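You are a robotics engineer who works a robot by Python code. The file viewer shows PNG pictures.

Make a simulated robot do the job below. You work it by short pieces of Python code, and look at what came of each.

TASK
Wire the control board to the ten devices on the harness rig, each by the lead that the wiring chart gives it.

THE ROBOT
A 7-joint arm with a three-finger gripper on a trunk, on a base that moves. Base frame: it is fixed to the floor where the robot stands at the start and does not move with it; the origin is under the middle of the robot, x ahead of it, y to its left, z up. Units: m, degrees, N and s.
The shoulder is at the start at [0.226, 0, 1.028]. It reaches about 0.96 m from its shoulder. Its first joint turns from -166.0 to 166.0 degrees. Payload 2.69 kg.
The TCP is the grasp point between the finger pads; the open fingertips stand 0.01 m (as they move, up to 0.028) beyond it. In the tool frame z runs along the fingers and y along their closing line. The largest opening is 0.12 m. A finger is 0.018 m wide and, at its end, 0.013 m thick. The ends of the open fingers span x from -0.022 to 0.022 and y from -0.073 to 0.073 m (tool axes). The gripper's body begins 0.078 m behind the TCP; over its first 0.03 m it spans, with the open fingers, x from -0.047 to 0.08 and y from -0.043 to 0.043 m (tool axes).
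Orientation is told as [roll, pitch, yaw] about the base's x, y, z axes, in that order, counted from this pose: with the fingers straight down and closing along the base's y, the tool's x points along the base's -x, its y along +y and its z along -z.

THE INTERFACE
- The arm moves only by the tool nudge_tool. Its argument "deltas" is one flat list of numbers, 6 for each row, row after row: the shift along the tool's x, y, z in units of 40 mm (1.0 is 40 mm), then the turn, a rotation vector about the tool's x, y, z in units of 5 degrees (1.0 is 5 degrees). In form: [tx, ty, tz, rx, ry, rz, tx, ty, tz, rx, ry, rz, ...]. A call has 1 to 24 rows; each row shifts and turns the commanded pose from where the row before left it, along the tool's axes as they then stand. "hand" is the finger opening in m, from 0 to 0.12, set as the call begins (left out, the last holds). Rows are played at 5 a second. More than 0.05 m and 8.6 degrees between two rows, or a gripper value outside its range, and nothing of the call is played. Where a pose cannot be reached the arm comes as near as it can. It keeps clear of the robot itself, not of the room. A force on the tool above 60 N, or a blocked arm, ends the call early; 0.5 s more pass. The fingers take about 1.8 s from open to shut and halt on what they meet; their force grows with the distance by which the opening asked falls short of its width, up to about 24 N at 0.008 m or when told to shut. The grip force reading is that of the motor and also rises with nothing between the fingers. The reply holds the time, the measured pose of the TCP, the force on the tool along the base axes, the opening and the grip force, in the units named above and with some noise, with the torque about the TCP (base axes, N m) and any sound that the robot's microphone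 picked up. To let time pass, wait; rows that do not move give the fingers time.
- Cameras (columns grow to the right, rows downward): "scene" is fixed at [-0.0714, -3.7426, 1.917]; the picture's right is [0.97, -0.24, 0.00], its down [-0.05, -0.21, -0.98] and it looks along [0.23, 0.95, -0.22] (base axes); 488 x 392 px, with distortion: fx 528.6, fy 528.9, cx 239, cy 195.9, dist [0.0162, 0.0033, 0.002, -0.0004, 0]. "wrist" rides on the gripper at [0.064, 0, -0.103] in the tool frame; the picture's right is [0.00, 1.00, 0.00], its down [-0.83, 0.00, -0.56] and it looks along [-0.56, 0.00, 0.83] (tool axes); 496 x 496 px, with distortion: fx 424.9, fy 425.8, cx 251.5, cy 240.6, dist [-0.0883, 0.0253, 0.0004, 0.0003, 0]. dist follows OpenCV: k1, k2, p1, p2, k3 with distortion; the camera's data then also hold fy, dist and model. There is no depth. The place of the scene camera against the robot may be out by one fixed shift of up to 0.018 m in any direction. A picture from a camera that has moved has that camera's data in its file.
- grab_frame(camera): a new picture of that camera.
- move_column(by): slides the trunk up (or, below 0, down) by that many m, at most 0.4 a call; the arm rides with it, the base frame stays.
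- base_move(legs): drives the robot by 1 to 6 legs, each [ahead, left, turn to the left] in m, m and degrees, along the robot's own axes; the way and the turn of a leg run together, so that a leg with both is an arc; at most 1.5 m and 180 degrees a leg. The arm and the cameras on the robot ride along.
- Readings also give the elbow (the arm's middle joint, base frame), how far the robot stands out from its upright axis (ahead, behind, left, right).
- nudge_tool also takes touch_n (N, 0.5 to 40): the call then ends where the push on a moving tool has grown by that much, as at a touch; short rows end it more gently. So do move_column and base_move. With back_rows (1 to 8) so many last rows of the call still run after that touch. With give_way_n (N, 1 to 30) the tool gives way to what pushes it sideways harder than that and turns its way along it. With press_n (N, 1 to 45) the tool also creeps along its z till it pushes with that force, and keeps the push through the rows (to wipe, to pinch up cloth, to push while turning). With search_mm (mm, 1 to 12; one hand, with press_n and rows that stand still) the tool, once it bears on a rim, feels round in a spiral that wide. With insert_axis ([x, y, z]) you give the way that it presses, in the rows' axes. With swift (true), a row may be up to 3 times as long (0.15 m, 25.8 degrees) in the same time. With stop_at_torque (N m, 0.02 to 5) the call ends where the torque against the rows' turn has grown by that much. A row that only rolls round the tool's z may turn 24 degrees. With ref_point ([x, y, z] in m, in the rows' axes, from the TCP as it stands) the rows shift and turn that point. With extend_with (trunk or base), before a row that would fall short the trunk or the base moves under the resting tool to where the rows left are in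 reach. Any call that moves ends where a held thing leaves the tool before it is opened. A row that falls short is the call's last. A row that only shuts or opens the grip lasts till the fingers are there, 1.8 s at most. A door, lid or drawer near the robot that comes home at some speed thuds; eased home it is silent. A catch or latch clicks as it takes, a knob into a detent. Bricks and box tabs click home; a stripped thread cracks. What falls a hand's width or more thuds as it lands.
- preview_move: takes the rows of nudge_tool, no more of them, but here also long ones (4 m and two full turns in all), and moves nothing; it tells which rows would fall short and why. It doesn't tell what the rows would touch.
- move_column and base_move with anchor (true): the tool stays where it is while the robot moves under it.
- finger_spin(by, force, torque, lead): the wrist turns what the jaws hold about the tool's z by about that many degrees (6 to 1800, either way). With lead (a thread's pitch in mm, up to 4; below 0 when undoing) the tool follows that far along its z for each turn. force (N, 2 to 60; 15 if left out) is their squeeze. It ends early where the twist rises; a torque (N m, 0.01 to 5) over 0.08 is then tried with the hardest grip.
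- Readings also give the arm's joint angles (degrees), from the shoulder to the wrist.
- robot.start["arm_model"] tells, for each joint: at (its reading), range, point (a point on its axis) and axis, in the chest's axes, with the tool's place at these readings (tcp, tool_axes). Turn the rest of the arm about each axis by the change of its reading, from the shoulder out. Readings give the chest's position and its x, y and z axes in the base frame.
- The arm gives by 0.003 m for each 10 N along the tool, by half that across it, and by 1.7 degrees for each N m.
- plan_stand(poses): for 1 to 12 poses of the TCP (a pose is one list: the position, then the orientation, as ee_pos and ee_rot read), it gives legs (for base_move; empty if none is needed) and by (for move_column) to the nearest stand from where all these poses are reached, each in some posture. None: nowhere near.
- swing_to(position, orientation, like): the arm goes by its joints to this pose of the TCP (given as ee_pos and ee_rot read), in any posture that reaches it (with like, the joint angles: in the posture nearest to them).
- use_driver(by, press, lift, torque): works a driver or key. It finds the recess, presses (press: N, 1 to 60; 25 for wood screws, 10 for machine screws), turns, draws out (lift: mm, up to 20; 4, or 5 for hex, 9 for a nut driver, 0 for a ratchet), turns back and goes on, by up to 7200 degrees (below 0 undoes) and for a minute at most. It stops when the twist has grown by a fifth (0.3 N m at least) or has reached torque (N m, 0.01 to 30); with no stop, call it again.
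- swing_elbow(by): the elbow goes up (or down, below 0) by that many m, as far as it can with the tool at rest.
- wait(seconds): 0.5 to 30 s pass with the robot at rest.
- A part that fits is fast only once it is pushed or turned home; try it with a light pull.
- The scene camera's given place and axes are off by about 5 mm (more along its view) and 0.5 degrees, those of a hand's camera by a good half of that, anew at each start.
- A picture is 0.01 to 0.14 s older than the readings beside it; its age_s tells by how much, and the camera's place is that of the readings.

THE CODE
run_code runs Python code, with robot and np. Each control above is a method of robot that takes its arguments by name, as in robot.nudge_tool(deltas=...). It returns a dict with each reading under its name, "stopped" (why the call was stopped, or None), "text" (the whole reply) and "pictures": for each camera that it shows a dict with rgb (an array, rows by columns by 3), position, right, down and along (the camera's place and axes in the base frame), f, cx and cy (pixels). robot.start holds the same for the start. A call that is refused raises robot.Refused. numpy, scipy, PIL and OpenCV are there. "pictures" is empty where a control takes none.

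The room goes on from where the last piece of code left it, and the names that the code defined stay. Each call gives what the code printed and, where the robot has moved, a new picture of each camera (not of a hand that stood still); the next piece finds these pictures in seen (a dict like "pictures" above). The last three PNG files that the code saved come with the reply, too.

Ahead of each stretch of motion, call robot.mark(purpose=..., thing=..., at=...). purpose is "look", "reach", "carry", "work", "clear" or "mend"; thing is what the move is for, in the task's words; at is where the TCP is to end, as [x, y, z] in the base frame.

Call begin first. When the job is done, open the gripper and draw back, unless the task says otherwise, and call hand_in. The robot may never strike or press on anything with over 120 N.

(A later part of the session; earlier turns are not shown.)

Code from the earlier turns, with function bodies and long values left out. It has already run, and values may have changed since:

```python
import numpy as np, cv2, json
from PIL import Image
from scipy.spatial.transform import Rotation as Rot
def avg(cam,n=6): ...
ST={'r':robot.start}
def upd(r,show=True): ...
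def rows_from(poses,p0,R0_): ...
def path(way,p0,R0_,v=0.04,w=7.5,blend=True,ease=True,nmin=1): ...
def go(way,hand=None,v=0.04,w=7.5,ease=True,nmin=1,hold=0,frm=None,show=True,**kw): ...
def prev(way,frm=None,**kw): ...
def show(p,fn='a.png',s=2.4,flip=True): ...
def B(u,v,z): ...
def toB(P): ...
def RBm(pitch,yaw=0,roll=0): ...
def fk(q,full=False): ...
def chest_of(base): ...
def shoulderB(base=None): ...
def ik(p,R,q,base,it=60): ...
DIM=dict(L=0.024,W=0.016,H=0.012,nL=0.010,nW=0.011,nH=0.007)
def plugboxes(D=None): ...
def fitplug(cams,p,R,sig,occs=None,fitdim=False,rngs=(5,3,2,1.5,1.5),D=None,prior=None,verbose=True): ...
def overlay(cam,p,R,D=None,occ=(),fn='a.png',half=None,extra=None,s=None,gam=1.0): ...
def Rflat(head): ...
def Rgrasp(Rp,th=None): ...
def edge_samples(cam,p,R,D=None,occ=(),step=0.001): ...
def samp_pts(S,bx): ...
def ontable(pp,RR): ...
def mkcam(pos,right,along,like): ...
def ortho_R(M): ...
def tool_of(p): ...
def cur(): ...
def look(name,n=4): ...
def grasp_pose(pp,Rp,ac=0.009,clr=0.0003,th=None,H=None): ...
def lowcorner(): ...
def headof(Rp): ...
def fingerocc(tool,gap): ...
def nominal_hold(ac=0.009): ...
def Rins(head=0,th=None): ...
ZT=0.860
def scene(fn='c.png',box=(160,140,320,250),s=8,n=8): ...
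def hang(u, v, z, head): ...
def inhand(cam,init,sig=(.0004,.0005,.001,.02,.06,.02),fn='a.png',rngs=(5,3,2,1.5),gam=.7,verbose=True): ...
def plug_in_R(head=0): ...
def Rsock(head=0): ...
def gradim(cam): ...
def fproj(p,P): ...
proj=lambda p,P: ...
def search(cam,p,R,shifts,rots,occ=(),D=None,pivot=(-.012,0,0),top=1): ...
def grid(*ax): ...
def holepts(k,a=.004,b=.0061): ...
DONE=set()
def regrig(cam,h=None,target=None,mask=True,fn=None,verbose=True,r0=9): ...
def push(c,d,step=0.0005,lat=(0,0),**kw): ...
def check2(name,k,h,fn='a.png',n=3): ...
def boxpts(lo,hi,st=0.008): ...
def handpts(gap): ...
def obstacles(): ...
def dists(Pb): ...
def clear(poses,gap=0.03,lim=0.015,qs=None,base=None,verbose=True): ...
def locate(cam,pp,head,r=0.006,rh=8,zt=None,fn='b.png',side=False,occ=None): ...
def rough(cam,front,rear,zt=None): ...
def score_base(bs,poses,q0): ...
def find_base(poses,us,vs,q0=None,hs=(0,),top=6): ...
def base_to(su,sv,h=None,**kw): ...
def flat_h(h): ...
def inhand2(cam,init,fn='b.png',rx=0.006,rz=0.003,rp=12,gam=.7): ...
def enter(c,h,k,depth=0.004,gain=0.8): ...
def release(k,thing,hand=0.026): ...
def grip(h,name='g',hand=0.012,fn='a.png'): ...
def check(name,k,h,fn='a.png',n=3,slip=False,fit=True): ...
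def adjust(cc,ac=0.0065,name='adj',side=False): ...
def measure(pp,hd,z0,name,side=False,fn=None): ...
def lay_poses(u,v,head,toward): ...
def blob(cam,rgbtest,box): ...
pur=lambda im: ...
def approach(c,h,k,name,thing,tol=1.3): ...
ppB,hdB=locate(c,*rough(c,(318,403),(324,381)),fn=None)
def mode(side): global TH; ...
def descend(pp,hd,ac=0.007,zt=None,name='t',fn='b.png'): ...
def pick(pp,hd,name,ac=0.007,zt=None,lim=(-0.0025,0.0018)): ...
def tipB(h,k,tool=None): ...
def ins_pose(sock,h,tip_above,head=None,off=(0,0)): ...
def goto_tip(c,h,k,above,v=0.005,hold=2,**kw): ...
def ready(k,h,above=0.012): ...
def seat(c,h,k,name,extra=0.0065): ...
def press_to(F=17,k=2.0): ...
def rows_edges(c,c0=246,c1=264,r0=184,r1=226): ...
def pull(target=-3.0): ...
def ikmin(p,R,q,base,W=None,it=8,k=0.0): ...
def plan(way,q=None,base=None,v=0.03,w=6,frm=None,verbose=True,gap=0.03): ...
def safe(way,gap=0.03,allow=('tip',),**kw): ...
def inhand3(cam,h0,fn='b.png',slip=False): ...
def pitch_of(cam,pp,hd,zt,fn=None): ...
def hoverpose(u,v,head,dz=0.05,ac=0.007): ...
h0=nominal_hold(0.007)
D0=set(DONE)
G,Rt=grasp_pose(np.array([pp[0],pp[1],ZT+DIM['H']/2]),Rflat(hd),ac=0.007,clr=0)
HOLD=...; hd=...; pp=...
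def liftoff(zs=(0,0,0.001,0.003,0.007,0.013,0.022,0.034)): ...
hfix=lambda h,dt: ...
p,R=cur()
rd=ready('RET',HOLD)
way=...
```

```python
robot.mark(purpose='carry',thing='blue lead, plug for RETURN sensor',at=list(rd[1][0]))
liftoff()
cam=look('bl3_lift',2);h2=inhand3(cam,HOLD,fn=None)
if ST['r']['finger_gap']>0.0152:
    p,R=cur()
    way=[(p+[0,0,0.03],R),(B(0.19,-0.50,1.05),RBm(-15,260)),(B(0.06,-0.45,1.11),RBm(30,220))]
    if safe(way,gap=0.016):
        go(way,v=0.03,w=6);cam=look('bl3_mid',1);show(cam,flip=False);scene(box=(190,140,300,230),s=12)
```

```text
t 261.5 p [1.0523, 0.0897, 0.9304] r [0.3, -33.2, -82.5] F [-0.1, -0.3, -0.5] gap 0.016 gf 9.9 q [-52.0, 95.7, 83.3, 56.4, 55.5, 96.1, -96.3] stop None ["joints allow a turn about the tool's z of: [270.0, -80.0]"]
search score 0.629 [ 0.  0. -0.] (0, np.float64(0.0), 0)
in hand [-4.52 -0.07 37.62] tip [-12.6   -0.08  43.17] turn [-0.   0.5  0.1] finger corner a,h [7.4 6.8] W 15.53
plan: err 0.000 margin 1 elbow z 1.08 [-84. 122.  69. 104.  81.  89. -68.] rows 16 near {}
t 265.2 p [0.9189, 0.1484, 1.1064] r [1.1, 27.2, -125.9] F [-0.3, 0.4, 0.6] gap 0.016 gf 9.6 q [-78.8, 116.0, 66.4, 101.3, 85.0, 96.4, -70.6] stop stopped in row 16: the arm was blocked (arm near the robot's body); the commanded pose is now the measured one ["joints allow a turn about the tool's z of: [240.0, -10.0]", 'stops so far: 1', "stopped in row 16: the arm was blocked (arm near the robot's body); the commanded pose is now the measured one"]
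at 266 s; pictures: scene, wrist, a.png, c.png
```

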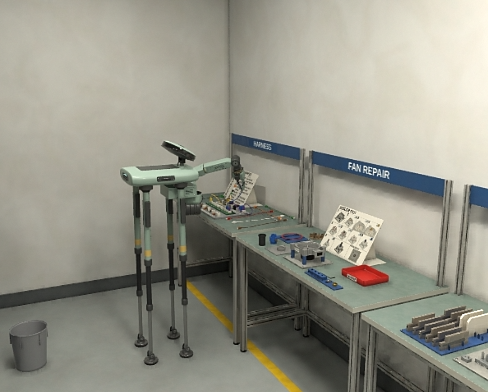

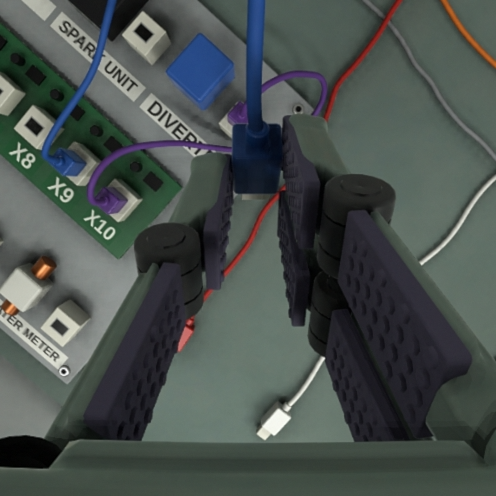

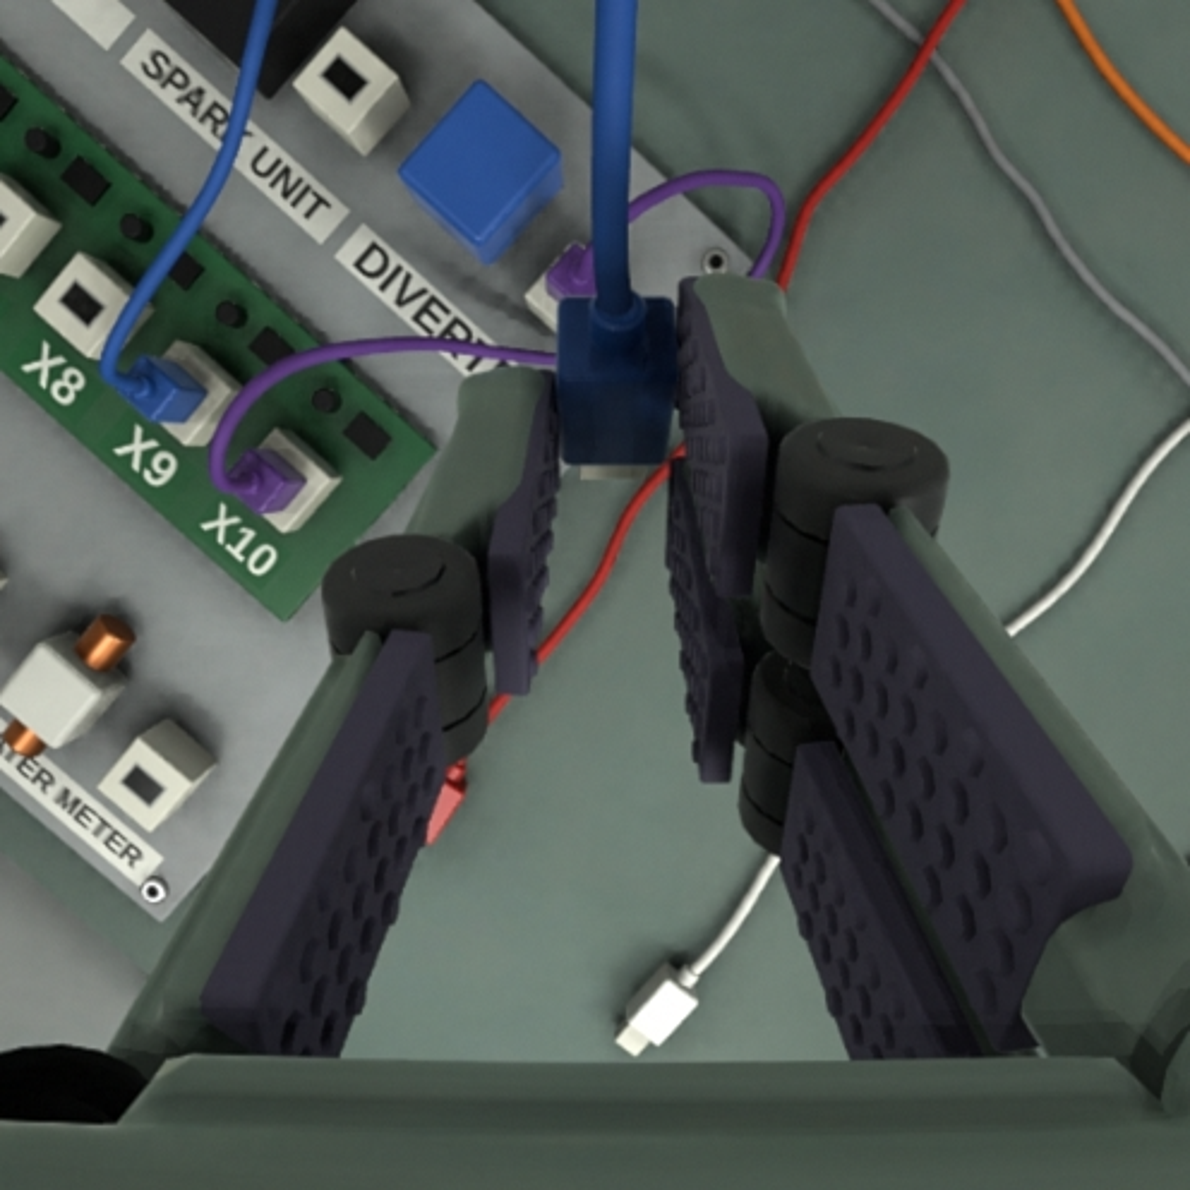

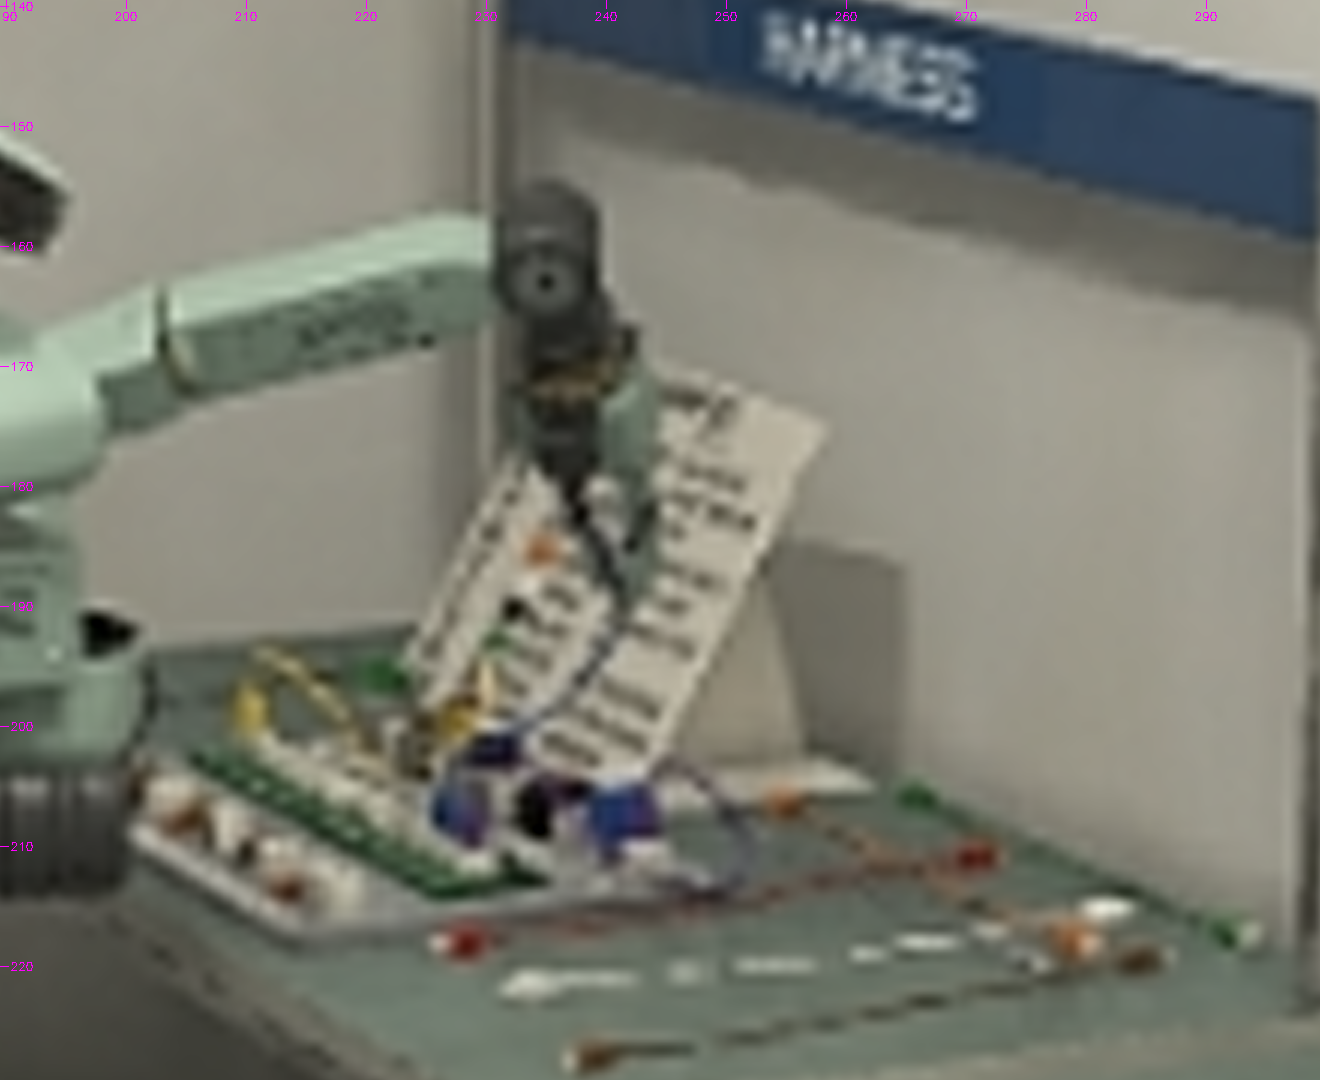

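```python
print(ST['r']['text']);print(toB(np.array(ST['r']['elbow'])))
```

```text
time_s: 265.2
ee_pos: [0.9189, 0.1484, 1.1064]
ee_rot: [1.1, 27.2, -125.9]
wrist_force: [-0.3, 0.4, 0.6]
moment: [0.04, 0.0, -0.04]
finger_gap: 0.016
grip_force: 9.6
joint angles: [-78.8, 116.0, 66.4, 101.3, 85.0, 96.4, -70.6]
elbow: [0.5234, 0.1623, 1.2038]
joints allow a turn about the tool's z of: [240.0, -10.0]
trunk travel left (down, up): [-0.608, 0.005]
robot x, y, heading: [0.2647, -0.1952, 10.7]
stands out: [0.743, 0.306, 0.381, 0.306]
chest position: [0.3882, -0.1729, 1.0316]
chest axes: [[0.9831, 0.1829, 0.0003], [-0.1829, 0.9831, 0.0], [-0.0003, 0.0, 1.0]]
stops so far: 1
stopped in row 16: the arm was blocked (arm near the robot's body); the commanded pose is now the measured one
[-0.3186 -0.3606  1.2038]
at 266 s; pictures: none, as the robot has not moved
```

```python
def swung(q,dz,base=None):
    base=base or ST['r']['robot x, y, heading'];c,Rc=chest_of(base);q=np.array(q,float);pp,RR,pts,axs=fk(q,True);P=c+Rc@pp;Rt=Rc@RR;z1=(c+Rc@pts[3])[2]+dz
    for i in range(200):
        pp,RR,pts,axs=fk(q,True);z=(c+Rc@pts[3])[2]
        if abs(z-z1)<.002:break
        J=np.r_[np.cross(axs,pp-pts).T,axs.T*0.3];n=np.linalg.svd(J)[2][-1]
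        g=((c+Rc@fk(q+n*.1,True)[2][3])[2]-z)/.1
        q=q+n*np.clip((z1-z)/g,-1.5,1.5);q=ikmin(P,Rt,q,base,it=2)[0]
    return q
def plan(way,q=None,base=None,v=0.03,w=6,frm=None,verbose=True,gap=0.03):
    q=np.array(ST['r']['joint angles'] if q is None else q,float);base=base or ST['r']['robot x, y, heading']
    p0,Rr=frm or cur();worst=(0,999,9);ps=path(way,p0,Rr,v,w);qs=[];cB=toB(chest_of(base)[0]);hi=0
    for p,R in ps:
        q1,e,el,m=ikmin(p,R,q,base,it=5)
        if e>0.002: q1,e,el,m=ik(p,R,q,base,it=14)
        q=q1;worst=(max(worst[0],e),min(worst[1],m),min(worst[2],el[2]));qs.append(q)
        if el[0]-cB[0]<0.10+0.17: hi=max(hi,el[2])
        if verbose>1: print(toB(p).round(2),q.round(0),'%.3f'%e,el.round(2))
    res=clear(ps,gap,qs=qs,base=base,verbose=False);res={k:v for k,v in res.items() if v[0]<9}
    if hi>1.16: res[('body','elbow')]=(0,round(hi,2))
    ST['qplan']=q
    if verbose: print('plan: err %.3f margin %.0f elbow z %.2f'%worst,'elbow by body z %.2f'%hi,q.round(0),'rows',len(ps),'near',res)
    return res
print(toB(chest_of(ST['r']['robot x, y, heading'])[0]),shoulderB())
way=[(B(-0.09,-0.38,1.10),RBm(52,188)),(B(-0.14,-0.25,1.05),Rins(0))]+rd
for dz in (-0.06,-0.09,-0.12):
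    q=swung(ST['r']['joint angles'],dz);print(dz,q.round(0));plan(way,q=q,gap=.016)
```

```text
[-0.5173 -0.661   1.028 ] [-0.4173 -0.6624  1.028 ]
-0.06 [-73. 105.  58. 101.  95. 109. -71.]
plan: err 0.000 margin 7 elbow z 0.82 elbow by body z 1.13 [-115.   52.   44.  112.   96.   90.   22.] rows 17 near {}
-0.09 [-69. 100.  54. 101. 101. 115. -70.]
plan: err 0.000 margin 1 elbow z 0.81 elbow by body z 1.11 [-111.   49.   38.  112.   99.   94.   23.] rows 17 near {}
-0.12 [-69. 100.  54. 101. 101. 115. -70.]
plan: err 0.000 margin 1 elbow z 0.81 elbow by body z 1.11 [-110.   49.   38.  112.   99.   95.   23.] rows 17 near {}
at 266 s; pictures: none, as the robot has not moved
```

```python
r=upd(robot.swing_elbow(by=-0.06));print(toB(np.array(r['elbow'])))
way=[(B(-0.09,-0.38,1.10),RBm(52,188)),(B(-0.14,-0.25,1.05),Rins(0))]+rd[:1]
if safe(way,gap=0.016):
    go(way,v=0.028,w=5,hold=1);print(toB(np.array(ST['r']['elbow'])))
    cam=look('bl3_ret0',1);show(cam,flip=False);scene(box=(190,140,300,230),s=12)
```

```text
t 266.6 p [0.9189, 0.1485, 1.1066] r [1.0, 27.4, -126.0] F [-0.7, -0.7, 0.4] gap 0.016 gf 9.2 q [-73.1, 105.9, 58.9, 101.2, 94.4, 107.9, -70.6] stop None ['stops so far: 1']
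[-0.2836 -0.3455  1.1442]
plan: err 0.000 margin 8 elbow z 0.85 elbow by body z 1.14 [-115.   56.   43.  111.   93.   90.   19.] rows 16 near {}
t 270.6 p [0.672, 0.3398, 0.9743] r [-0.1, 54.4, -168.6] F [0.8, 0.3, -0.1] gap 0.016 gf 8.7 q [-118.3, 57.9, 47.9, 111.5, 91.0, 86.1, 19.7] stop None ["joints allow a turn about the tool's z of: [150.0, -190.0]", 'stops so far: 1']
[-0.542  -0.3691  0.8629]
at 273 s; pictures: scene, wrist, a.png, c.png
```

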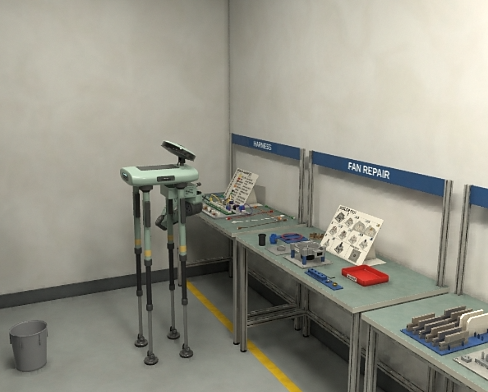

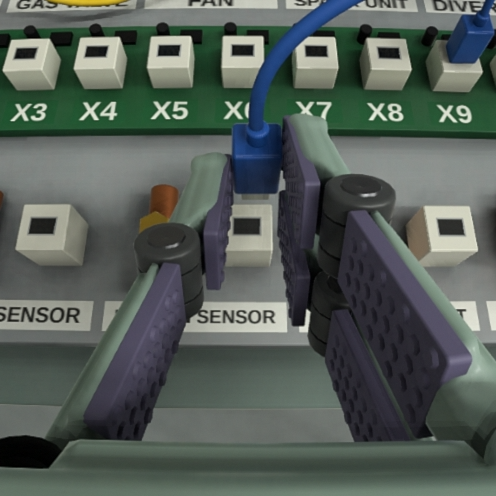

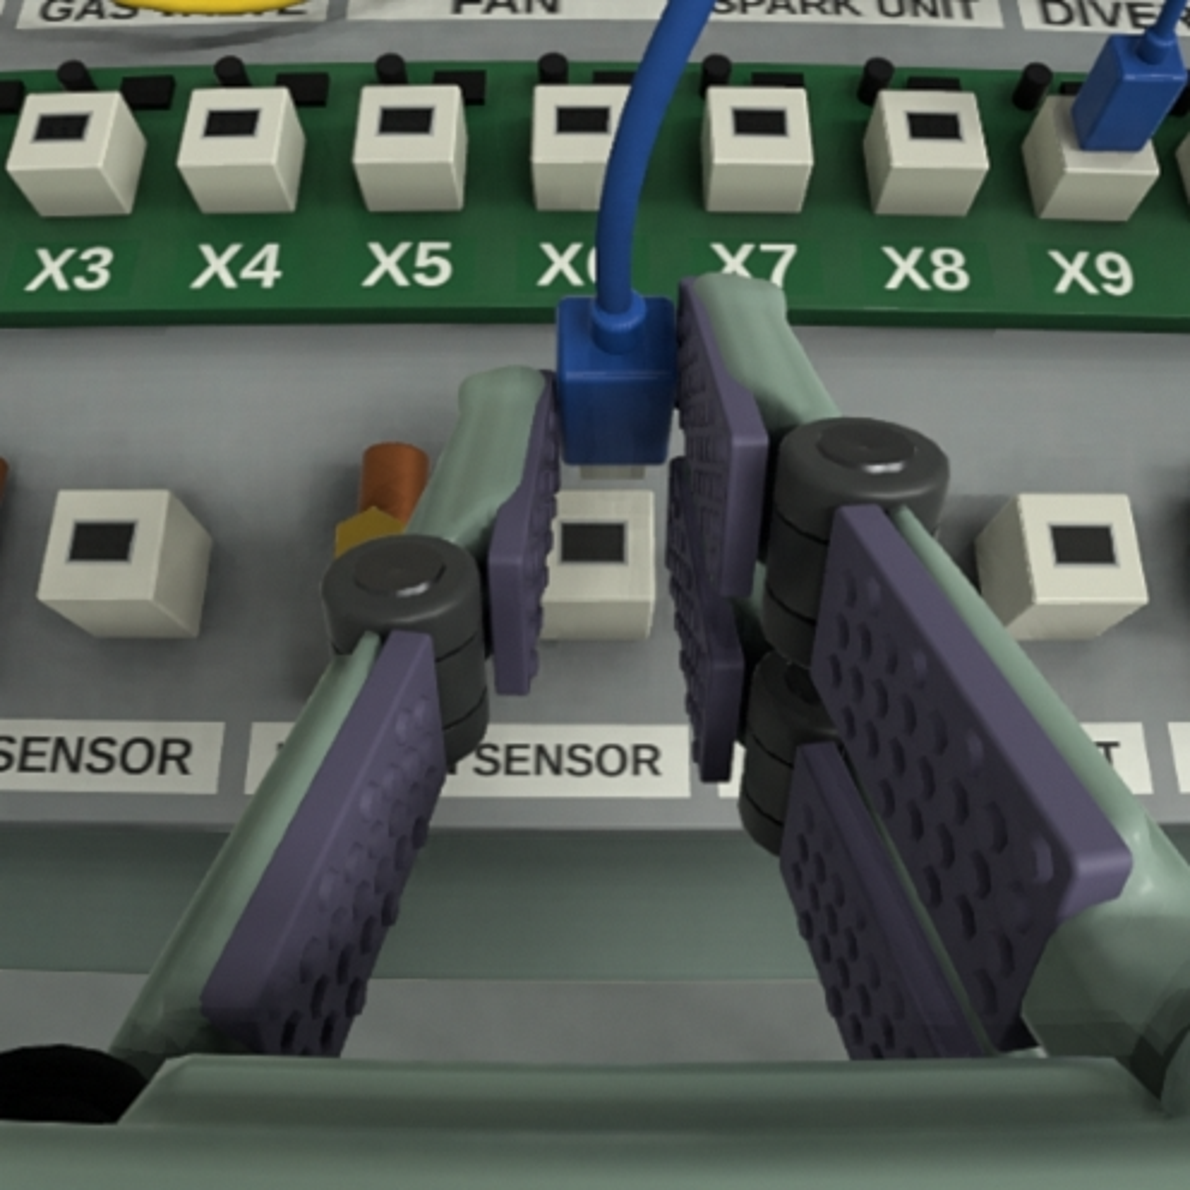

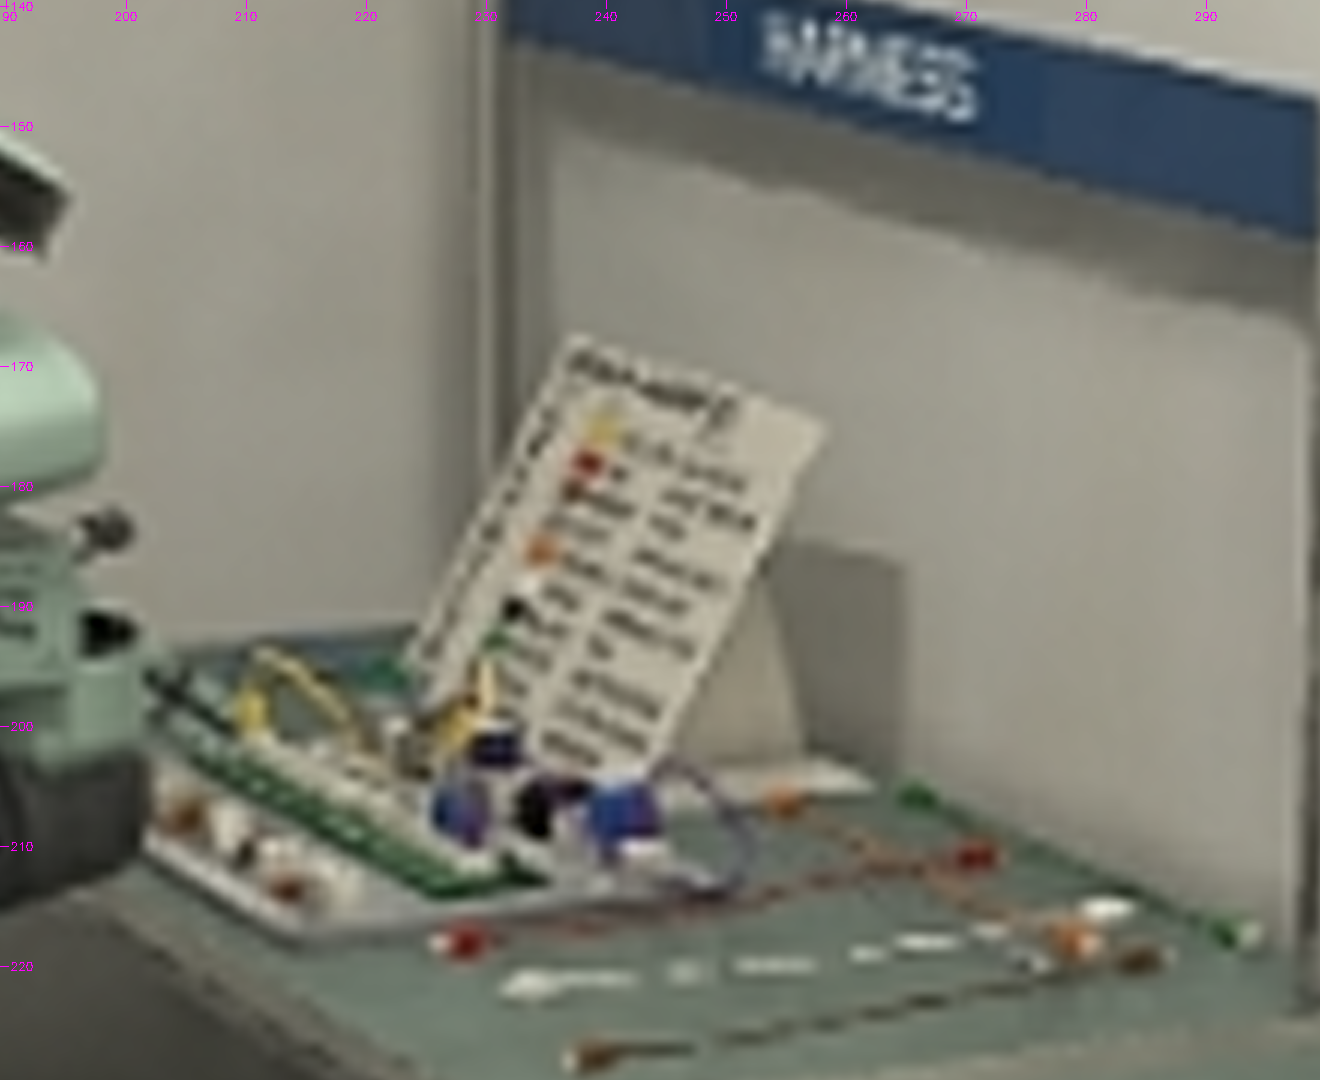

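```python
sc=avg('scene',24)
im=sc['rgb'][185:220,195:255].astype(float)
im=cv2.resize(im,None,fx=22,fy=22,interpolation=cv2.INTER_CUBIC)
Image.fromarray(np.clip((im/255).clip(0,1)**.75*255,0,255).astype(np.uint8)).save('c.png')
```

```text
at 273 s; pictures: c.png
```

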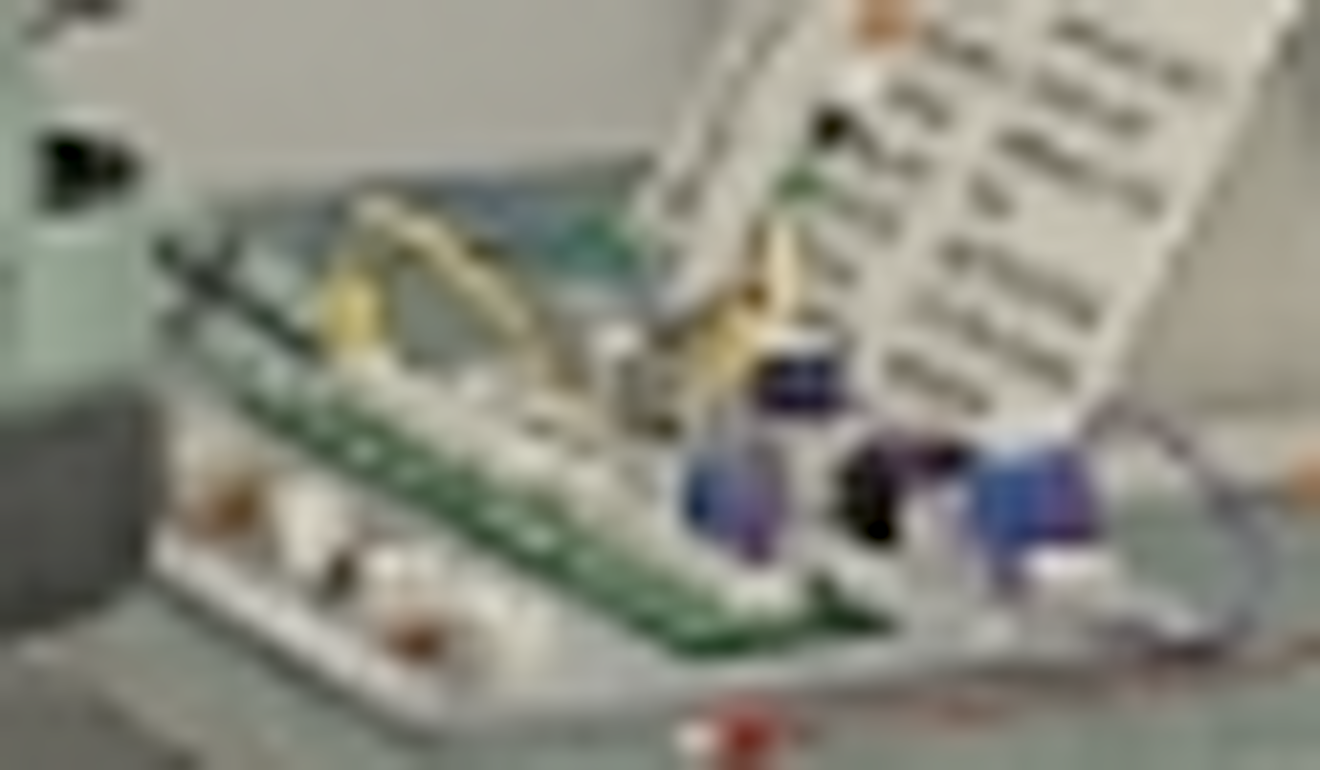

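```python
c,h=check('bl_ret1','RET',HOLD,fit=True)
goto_tip(c,h,'RET',0.010,v=0.012,hold=2)
c,h=check('bl_ret2','RET',h)
c,h=approach(c,h,'RET','bl_ret','blue lead, plug into RETURN sensor')
```

```text
search score 0.542 [ 0.    0.   -0.15] (0, np.float64(-0.5), 0)
in hand [-4.49 -0.02 37.68] tip [-12.54  -0.03  43.28] turn [-0.   0.8  0. ] finger corner a,h [7.4 6.8] W 15.45
reg {'X6': 40, 'RET': 31, 'OVER': 40, 'X5': 40, 'X4': 40, 'X7': 40, 'FLOW': 40, 'X8': 40, 'X3': 40} rms 0.20 shift [-2.27  0.05 -1.38] [-0.07  0.1   0.11]
tip rel socket mm [-2.02 -3.43 39.5 ] tilt [-0.1  0.8 -0.2]
t 273.9 p [0.6733, 0.3452, 0.9466] r [-0.3, 55.3, -168.3] F [0.4, -0.1, 0.7] gap 0.016 gf 9.1 q [-118.2, 52.8, 48.0, 112.0, 94.6, 86.2, 22.5] stop None ['mean force: [0.31, -0.06, -0.11]', "joints allow a turn about the tool's z of: [40.0, -190.0]", 'stops so far: 1']
search score 0.569 [0.   0.   0.15] (0, np.float64(0.0), 0)
in hand [-4.51 -0.05 37.67] tip [-12.57  -0.05  43.24] turn [-0.1  0.6  0. ] finger corner a,h [7.4 6.8] W 15.55
reg {'X6': 40, 'RET': 29, 'OVER': 21, 'X5': 40, 'X4': 40, 'X7': 8, 'FLOW': 40, 'X8': 40, 'X3': 29} rms 0.22 shift [-1.22 -1.88 -0.6 ] [ 0.03 -0.03  0.1 ]
tip rel socket mm [ 0.35  0.82 11.78] tilt [0.1 0.1 0.2]
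t 275.0 p [0.6726, 0.3426, 0.9368] r [-0.3, 55.4, -168.3] F [-0.2, -0.2, -1.9] gap 0.016 gf 9.5 q [-118.7, 51.6, 48.7, 112.4, 95.2, 86.1, 23.2] stop None ['mean force: [-0.3, -0.01, -0.47]', "joints allow a turn about the tool's z of: [10.0, -190.0]", 'stops so far: 1']
search score 0.565 [0.   0.   0.15] (0, np.float64(0.0), 0)
in hand [-4.51 -0.06 37.66] tip [-12.59  -0.07  43.21] turn [-0.   0.5  0.1] finger corner a,h [7.4 6.9] W 15.56
reg {'X6': 15, 'RET': 16, 'OVER': 15, 'X5': 15, 'X4': 17, 'X7': 7, 'FLOW': 25, 'X8': 22, 'X3': 8} rms 0.21 shift [-1.58 -0.51 -1.49] [-0.03  0.01  0.1 ]
tip rel socket mm [-0.35 -0.38  2.99] tilt [0.2 0.3 0.2]
t 277.2 p [0.673, 0.3445, 0.9333] r [-0.3, 55.4, -168.3] F [0.2, -0.6, 0.9] gap 0.016 gf 8.9 q [-118.8, 51.2, 48.9, 112.3, 95.5, 86.0, 23.5] stop stopped in row 8: the force on the tool changed by as much as was asked; the commanded pose now lies on the row's line, as far along as the tool got ["joints allow a turn about the tool's z of: [10.0, -200.0]", 'stops so far: 1', "stopped in row 8: the force on the tool changed by as much as was asked; the commanded pose now lies on the row's line, as far along as the tool got"]
reg {'OVER': 8, 'RET': 12, 'FLOW': 23, 'X8': 16, 'X3': 2} rms 0.25 shift [-3.4  -0.85 -0.53] [-0.07 -0.   -0.05]
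tip rel socket mm [ 0.43  0.5  -0.23] tilt [0.1 0.3 0.3]
at 277 s; pictures: scene, wrist, b.png, a.png
```

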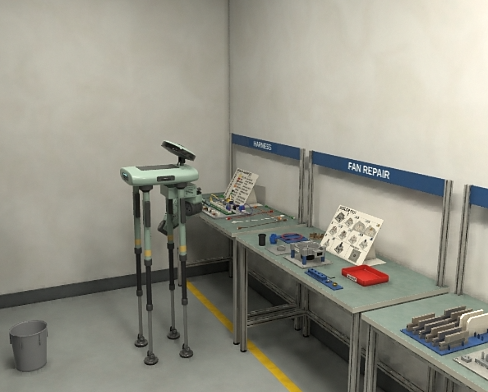

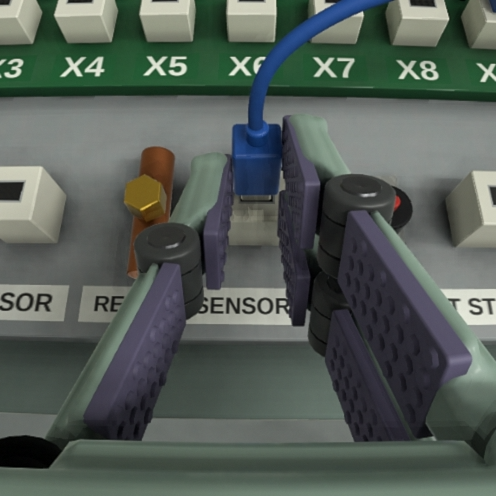

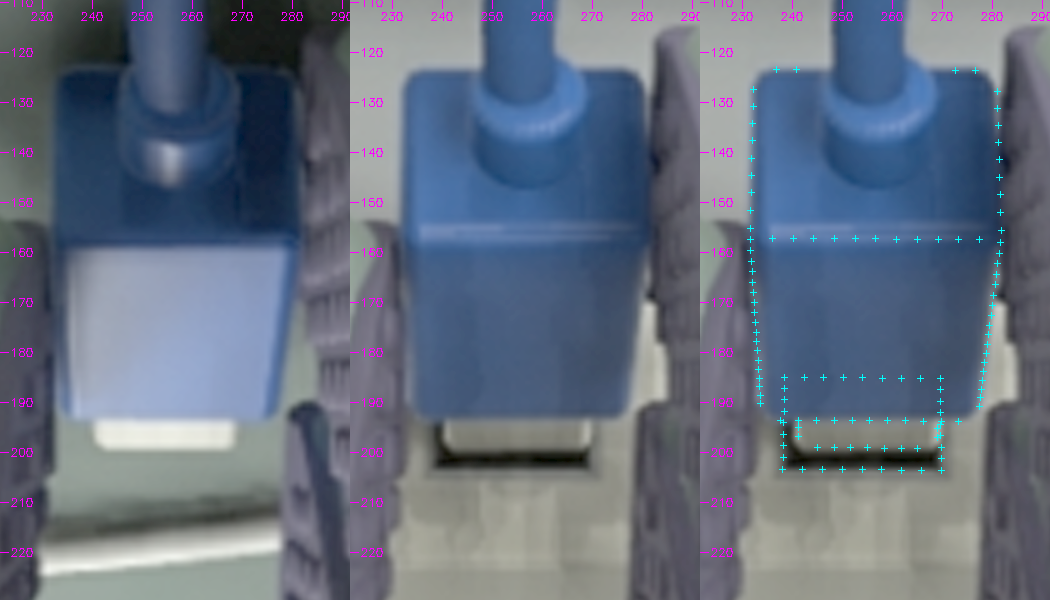

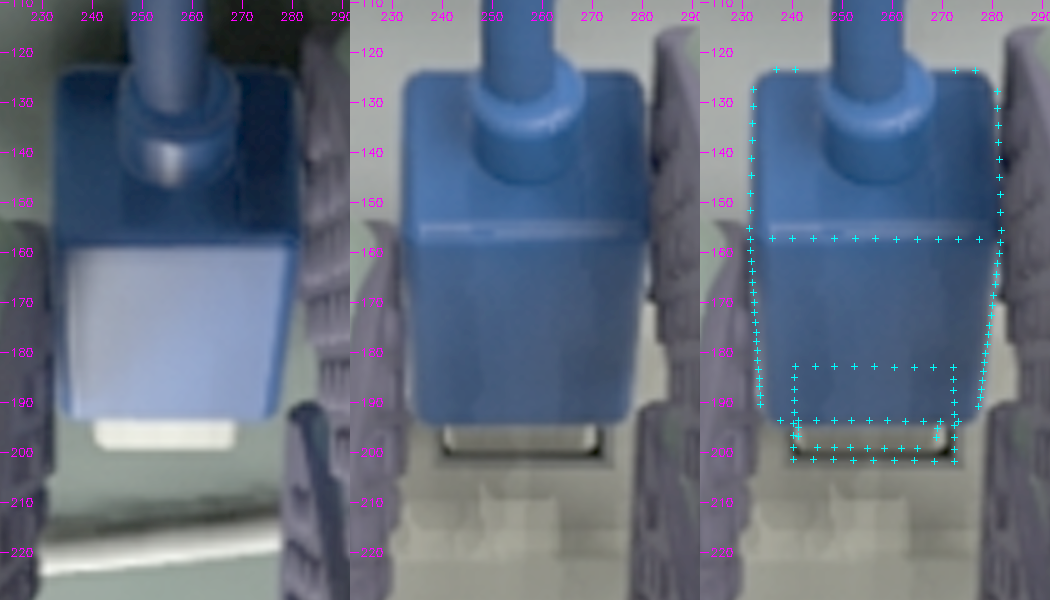

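```python
def seat(c,h,k,name,extra=0.0075):
    t,a=tipB(h,k,c['tool']);d=min(0.019,max(0.008,t[2]*1e-3+0.0095+extra))
    l=-0.6*np.clip(t[:2],-1,1)*1e-3
    r=push(c,d,step=0.001,lat=l,touch_n=23,hand=round(DIM['W']-0.008,4));snapped='snap' in r['text']
    c,_=check(name,k,h,fit=False);t,a=tipB(h,k,c['tool'])
    if not snapped and t[2]<-5.5:
        r=press_to(25);snapped=r is not None and 'snap' in r['text'];c,_=check(name+'2',k,h,fit=False)
    ok=pull() if snapped else False
    print('snapped',snapped,'holds',ok);return c,ok
def pull(target=-2.5):
    z0=ST['r']['ee_pos'][2];f=ST['r']['wrist_force'][2];k=2.5;txt=''
    for i in range(2):
        d=(f-target*(i>0))/k*1e-3+(.0003 if i else 0);p,R=cur();ss=(.5,1,1,1) if d>.002 else (1,1,1)
        r=upd(robot.nudge_tool(deltas=rows_from([(p+[0,0,d*s],R) for s in ss],p,R)),False);f1=r['mean force'][2];txt+=r['text']
        print(' up %.1f mm -> %.1f N'%(d*1e3,f1),[l for l in r['text'].split('\n') if 'heard' in l]);f=f1;k=2.1
        if f<-1.3:break
    dz=r['ee_pos'][2]-z0;ok=f<0.5 and dz<0.0028 and 'pop' not in txt;print('pull: rose %.1f mm'%(dz*1e3),'holds',ok);return ok
c,ok=seat(c,h,'RET','bl_rets')
```

```text
t 280.8 p [0.672, 0.3441, 0.9236] r [0.3, 56.4, -168.5] F [-1.8, -3.1, 16.0] gap 0.016 gf 23.8 q [-118.3, 48.6, 47.7, 111.9, 96.0, 86.7, 25.8] stop None ["joints allow a turn about the tool's z of: [40.0, -200.0]", 'heard: snap', 'stops so far: 1']
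reg {'FLOW': 13} rms 0.32 shift [-1.79 -0.41 -1.05] [-0.05  0.01 -0.06]
tip rel socket mm [-0.79  0.06 -8.35] tilt [-0.2 -0.9 -0.4]
 up 6.4 mm -> 4.8 N []
 up 3.8 mm -> -1.9 N []
pull: rose 2.4 mm holds True
snapped True holds True
at 283 s; pictures: scene, wrist, a.png
```

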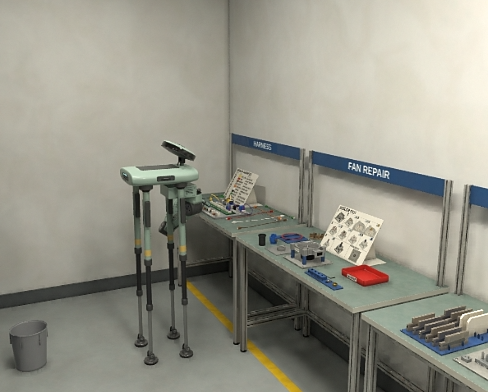

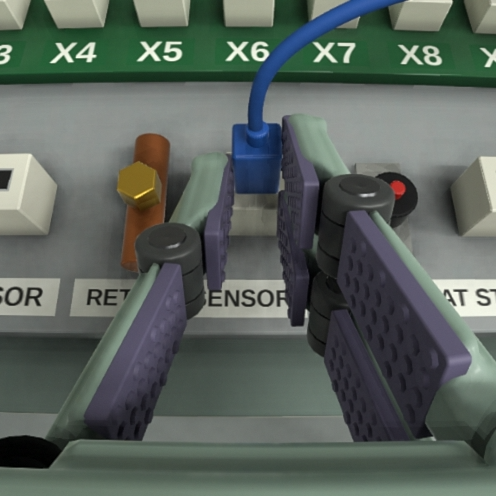

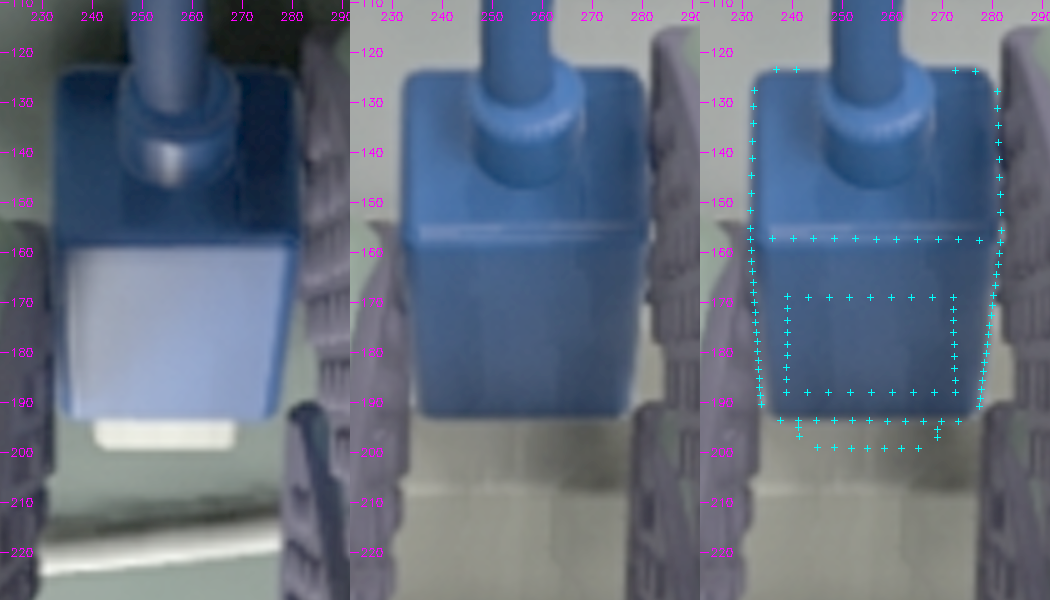

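```python
p,R=cur();back=(p-R[:,2]*0.035+[0,0,0.02],R)
print(toB(ppB),hdB)
hv=hoverpose(*toB(ppB)[:2],hdB,0.035)
way=[back,(B(-0.16,-0.30,1.03),RBm(45,180)),(B(-0.11,-0.58,1.02),RBm(0,185)),(hv[0]+[0,0,0.04],hv[1]),hv]
print(plan(way,verbose=2));print(prev(way))
```

```text
[-0.1055 -0.7595  0.8666] -171.9250332786577
[-0.14 -0.21  0.94] [-118.   51.   47.  112.   95.   88.   23.] 0.000 [-0.53 -0.39  0.82]
[-0.16 -0.21  0.96] [-118.   54.   44.  112.   92.   90.   22.] 0.000 [-0.54 -0.38  0.84]
[-0.16 -0.23  0.98] [-118.   56.   44.  114.   90.   92.   18.] 0.000 [-0.54 -0.37  0.85]
[-0.16 -0.25  1.  ] [-118.   59.   43.  118.   89.   94.   12.] 0.000 [-0.54 -0.36  0.87]
[-0.16 -0.28  1.01] [-117.   63.   42.  120.   88.   96.    7.] 0.000 [-0.54 -0.35  0.89]
[-0.16 -0.3   1.03] [-116.   66.   42.  122.   86.   98.    1.] 0.000 [-0.54 -0.34  0.91]
[-0.15 -0.33  1.03] [-115.   70.   42.  125.   84.  100.   -5.] 0.000 [-0.54 -0.34  0.93]
[-0.15 -0.36  1.03] [-113.   74.   43.  128.   83.  102.  -12.] 0.000 [-0.53 -0.33  0.95]
[-0.14 -0.39  1.03] [-110.   78.   44.  129.   80.  103.  -19.] 0.000 [-0.51 -0.32  0.98]
[-0.14 -0.42  1.03] [-108.   82.   45.  131.   78.  105.  -26.] 0.000 [-0.5  -0.31  1.  ]
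[-0.13 -0.45  1.02] [-104.   86.   47.  131.   75.  106.  -32.] 0.000 [-0.47 -0.31  1.03]
[-0.13 -0.47  1.02] [-100.   90.   48.  131.   71.  107.  -39.] 0.000 [-0.45 -0.3   1.05]
[-0.12 -0.5   1.02] [-96.  94.  50. 130.  68. 107. -45.] 0.000 [-0.42 -0.3   1.08]
[-0.12 -0.53  1.02] [-91.  98.  52. 129.  64. 107. -50.] 0.000 [-0.39 -0.31  1.1 ]
[-0.11 -0.56  1.02] [-86. 102.  55. 127.  61. 107. -55.] 0.000 [-0.36 -0.32  1.12]
[-0.11 -0.59  1.02] [-81. 105.  58. 125.  57. 106. -59.] 0.000 [-0.33 -0.33  1.14]
[-0.1  -0.62  1.01] [-76. 107.  62. 123.  54. 106. -63.] 0.000 [-0.3  -0.34  1.15]
[-0.1  -0.64  1.  ] [-70. 108.  67. 120.  51. 105. -66.] 0.000 [-0.27 -0.36  1.15]
[-0.09 -0.67  0.99] [-64. 109.  71. 117.  48. 104. -68.] 0.000 [-0.24 -0.38  1.16]
[-0.09 -0.7   0.99] [-58. 109.  75. 113.  45. 104. -70.] 0.000 [-0.21 -0.4   1.15]
[-0.09 -0.73  0.98] [-53. 108.  79. 110.  42. 104. -72.] 0.000 [-0.18 -0.42  1.15]
[-0.08 -0.75  0.97] [-48. 107.  82. 106.  40. 104. -74.] 0.000 [-0.16 -0.44  1.14]
[-0.08 -0.76  0.94] [-47. 105.  85. 107.  42. 102. -73.] 0.000 [-0.15 -0.44  1.12]
[-0.08 -0.76  0.93] [-47. 104.  86. 107.  43. 101. -73.] 0.000 [-0.15 -0.44  1.12]
plan: err 0.000 margin 8 elbow z 0.82 elbow by body z 1.15 [-47. 104.  86. 107.  43. 101. -73.] rows 24 near {}
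{}
every row is in reach
at 283 s; pictures: scene, wrist
```

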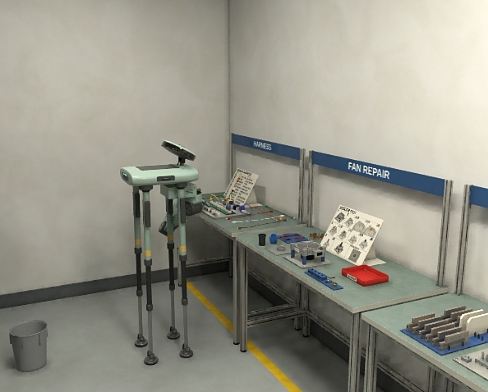

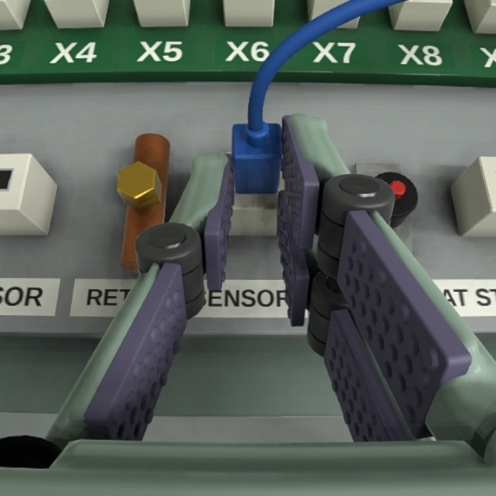

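```python
back=release('RET','blue lead at RETURN sensor',hand=0.025)
go([back,(B(-0.165,-0.27,1.015),RBm(48,180))],v=0.025)
cam=look('bluearch',1);show(cam,'b.png',flip=False)
robot.mark(purpose='reach',thing='brown lead, plug for PUMP',at=list(hoverpose(*toB(ppB)[:2],hdB,0)[0]))
TH=33;hv=hoverpose(*toB(ppB)[:2],hdB,0.028)
way=[(B(-0.125,-0.56,0.99),RBm(5,185)),(hv[0]+[0,0,0.035],hv[1]),hv]
if safe(way):
    go(way,hand=0.03,v=0.04,w=7.5,hold=1)
    cam=look('br_h',3);show(cam)
    pp,hd=locate(cam,ppB,hdB,r=.008,rh=8,fn='c.png');pitch_of(cam,pp,hd,ZT)
```

```text
t 283.8 p [0.6726, 0.3438, 0.926] r [0.4, 55.0, -168.5] F [-0.1, -0.4, -0.1] gap 0.0252 gf 0.1 q [-118.0, 49.6, 47.8, 111.8, 96.2, 87.5, 24.8] stop None ['mean force: [0.18, -0.36, 0.36]', "joints allow a turn about the tool's z of: [40.0, -200.0]", 'stops so far: 1']
t 285.6 p [0.6547, 0.2809, 1.0173] r [-0.5, 48.3, -168.5] F [-0.6, 0.4, 0.4] gap 0.0252 gf 0.0 q [-117.1, 61.2, 41.0, 119.9, 88.8, 96.8, 8.2] stop None ["joints allow a turn about the tool's z of: [160.0, -180.0]", 'stops so far: 1']
plan: err 0.000 margin 7 elbow z 0.89 elbow by body z 1.12 [-47. 100.  83. 108.  47. 103. -76.] rows 19 near {}
t 289.0 p [0.8329, -0.1813, 0.9224] r [0.0, -33.1, -160.6] F [0.4, 0.1, 0.1] gap 0.0302 gf 0.1 q [-47.3, 106.3, 88.6, 109.3, 42.9, 97.1, -71.3] stop None ["joints allow a turn about the tool's z of: [260.0, -110.0]", 'stops so far: 1']
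search score 0.547 [0.2356 2.1362 0.    ] (0, 0, np.float64(-0.5))
fit n 112 rms 0.29 d [-0.33 -0.01 -0.03] [-0.   0.   0.4] sd [0.16 0.04 0.1 ] [0.1 0.1 0.2] {}
plug at [-0.1051 -0.7616  0.8665] heading -172.0
search score 0.593 [-0.4  -0.01  0.  ] (0, np.float64(3.0), 0)
fit n 110 rms 0.31 d [ 0.16 -0.   -0.11] [ 0.  -0.4  0. ] sd [0.17 0.04 0.11] [0.2 0.3 0.2] {}
tail up 2.6
at 289 s; pictures: scene, wrist, b.png, a.png, c.png
```

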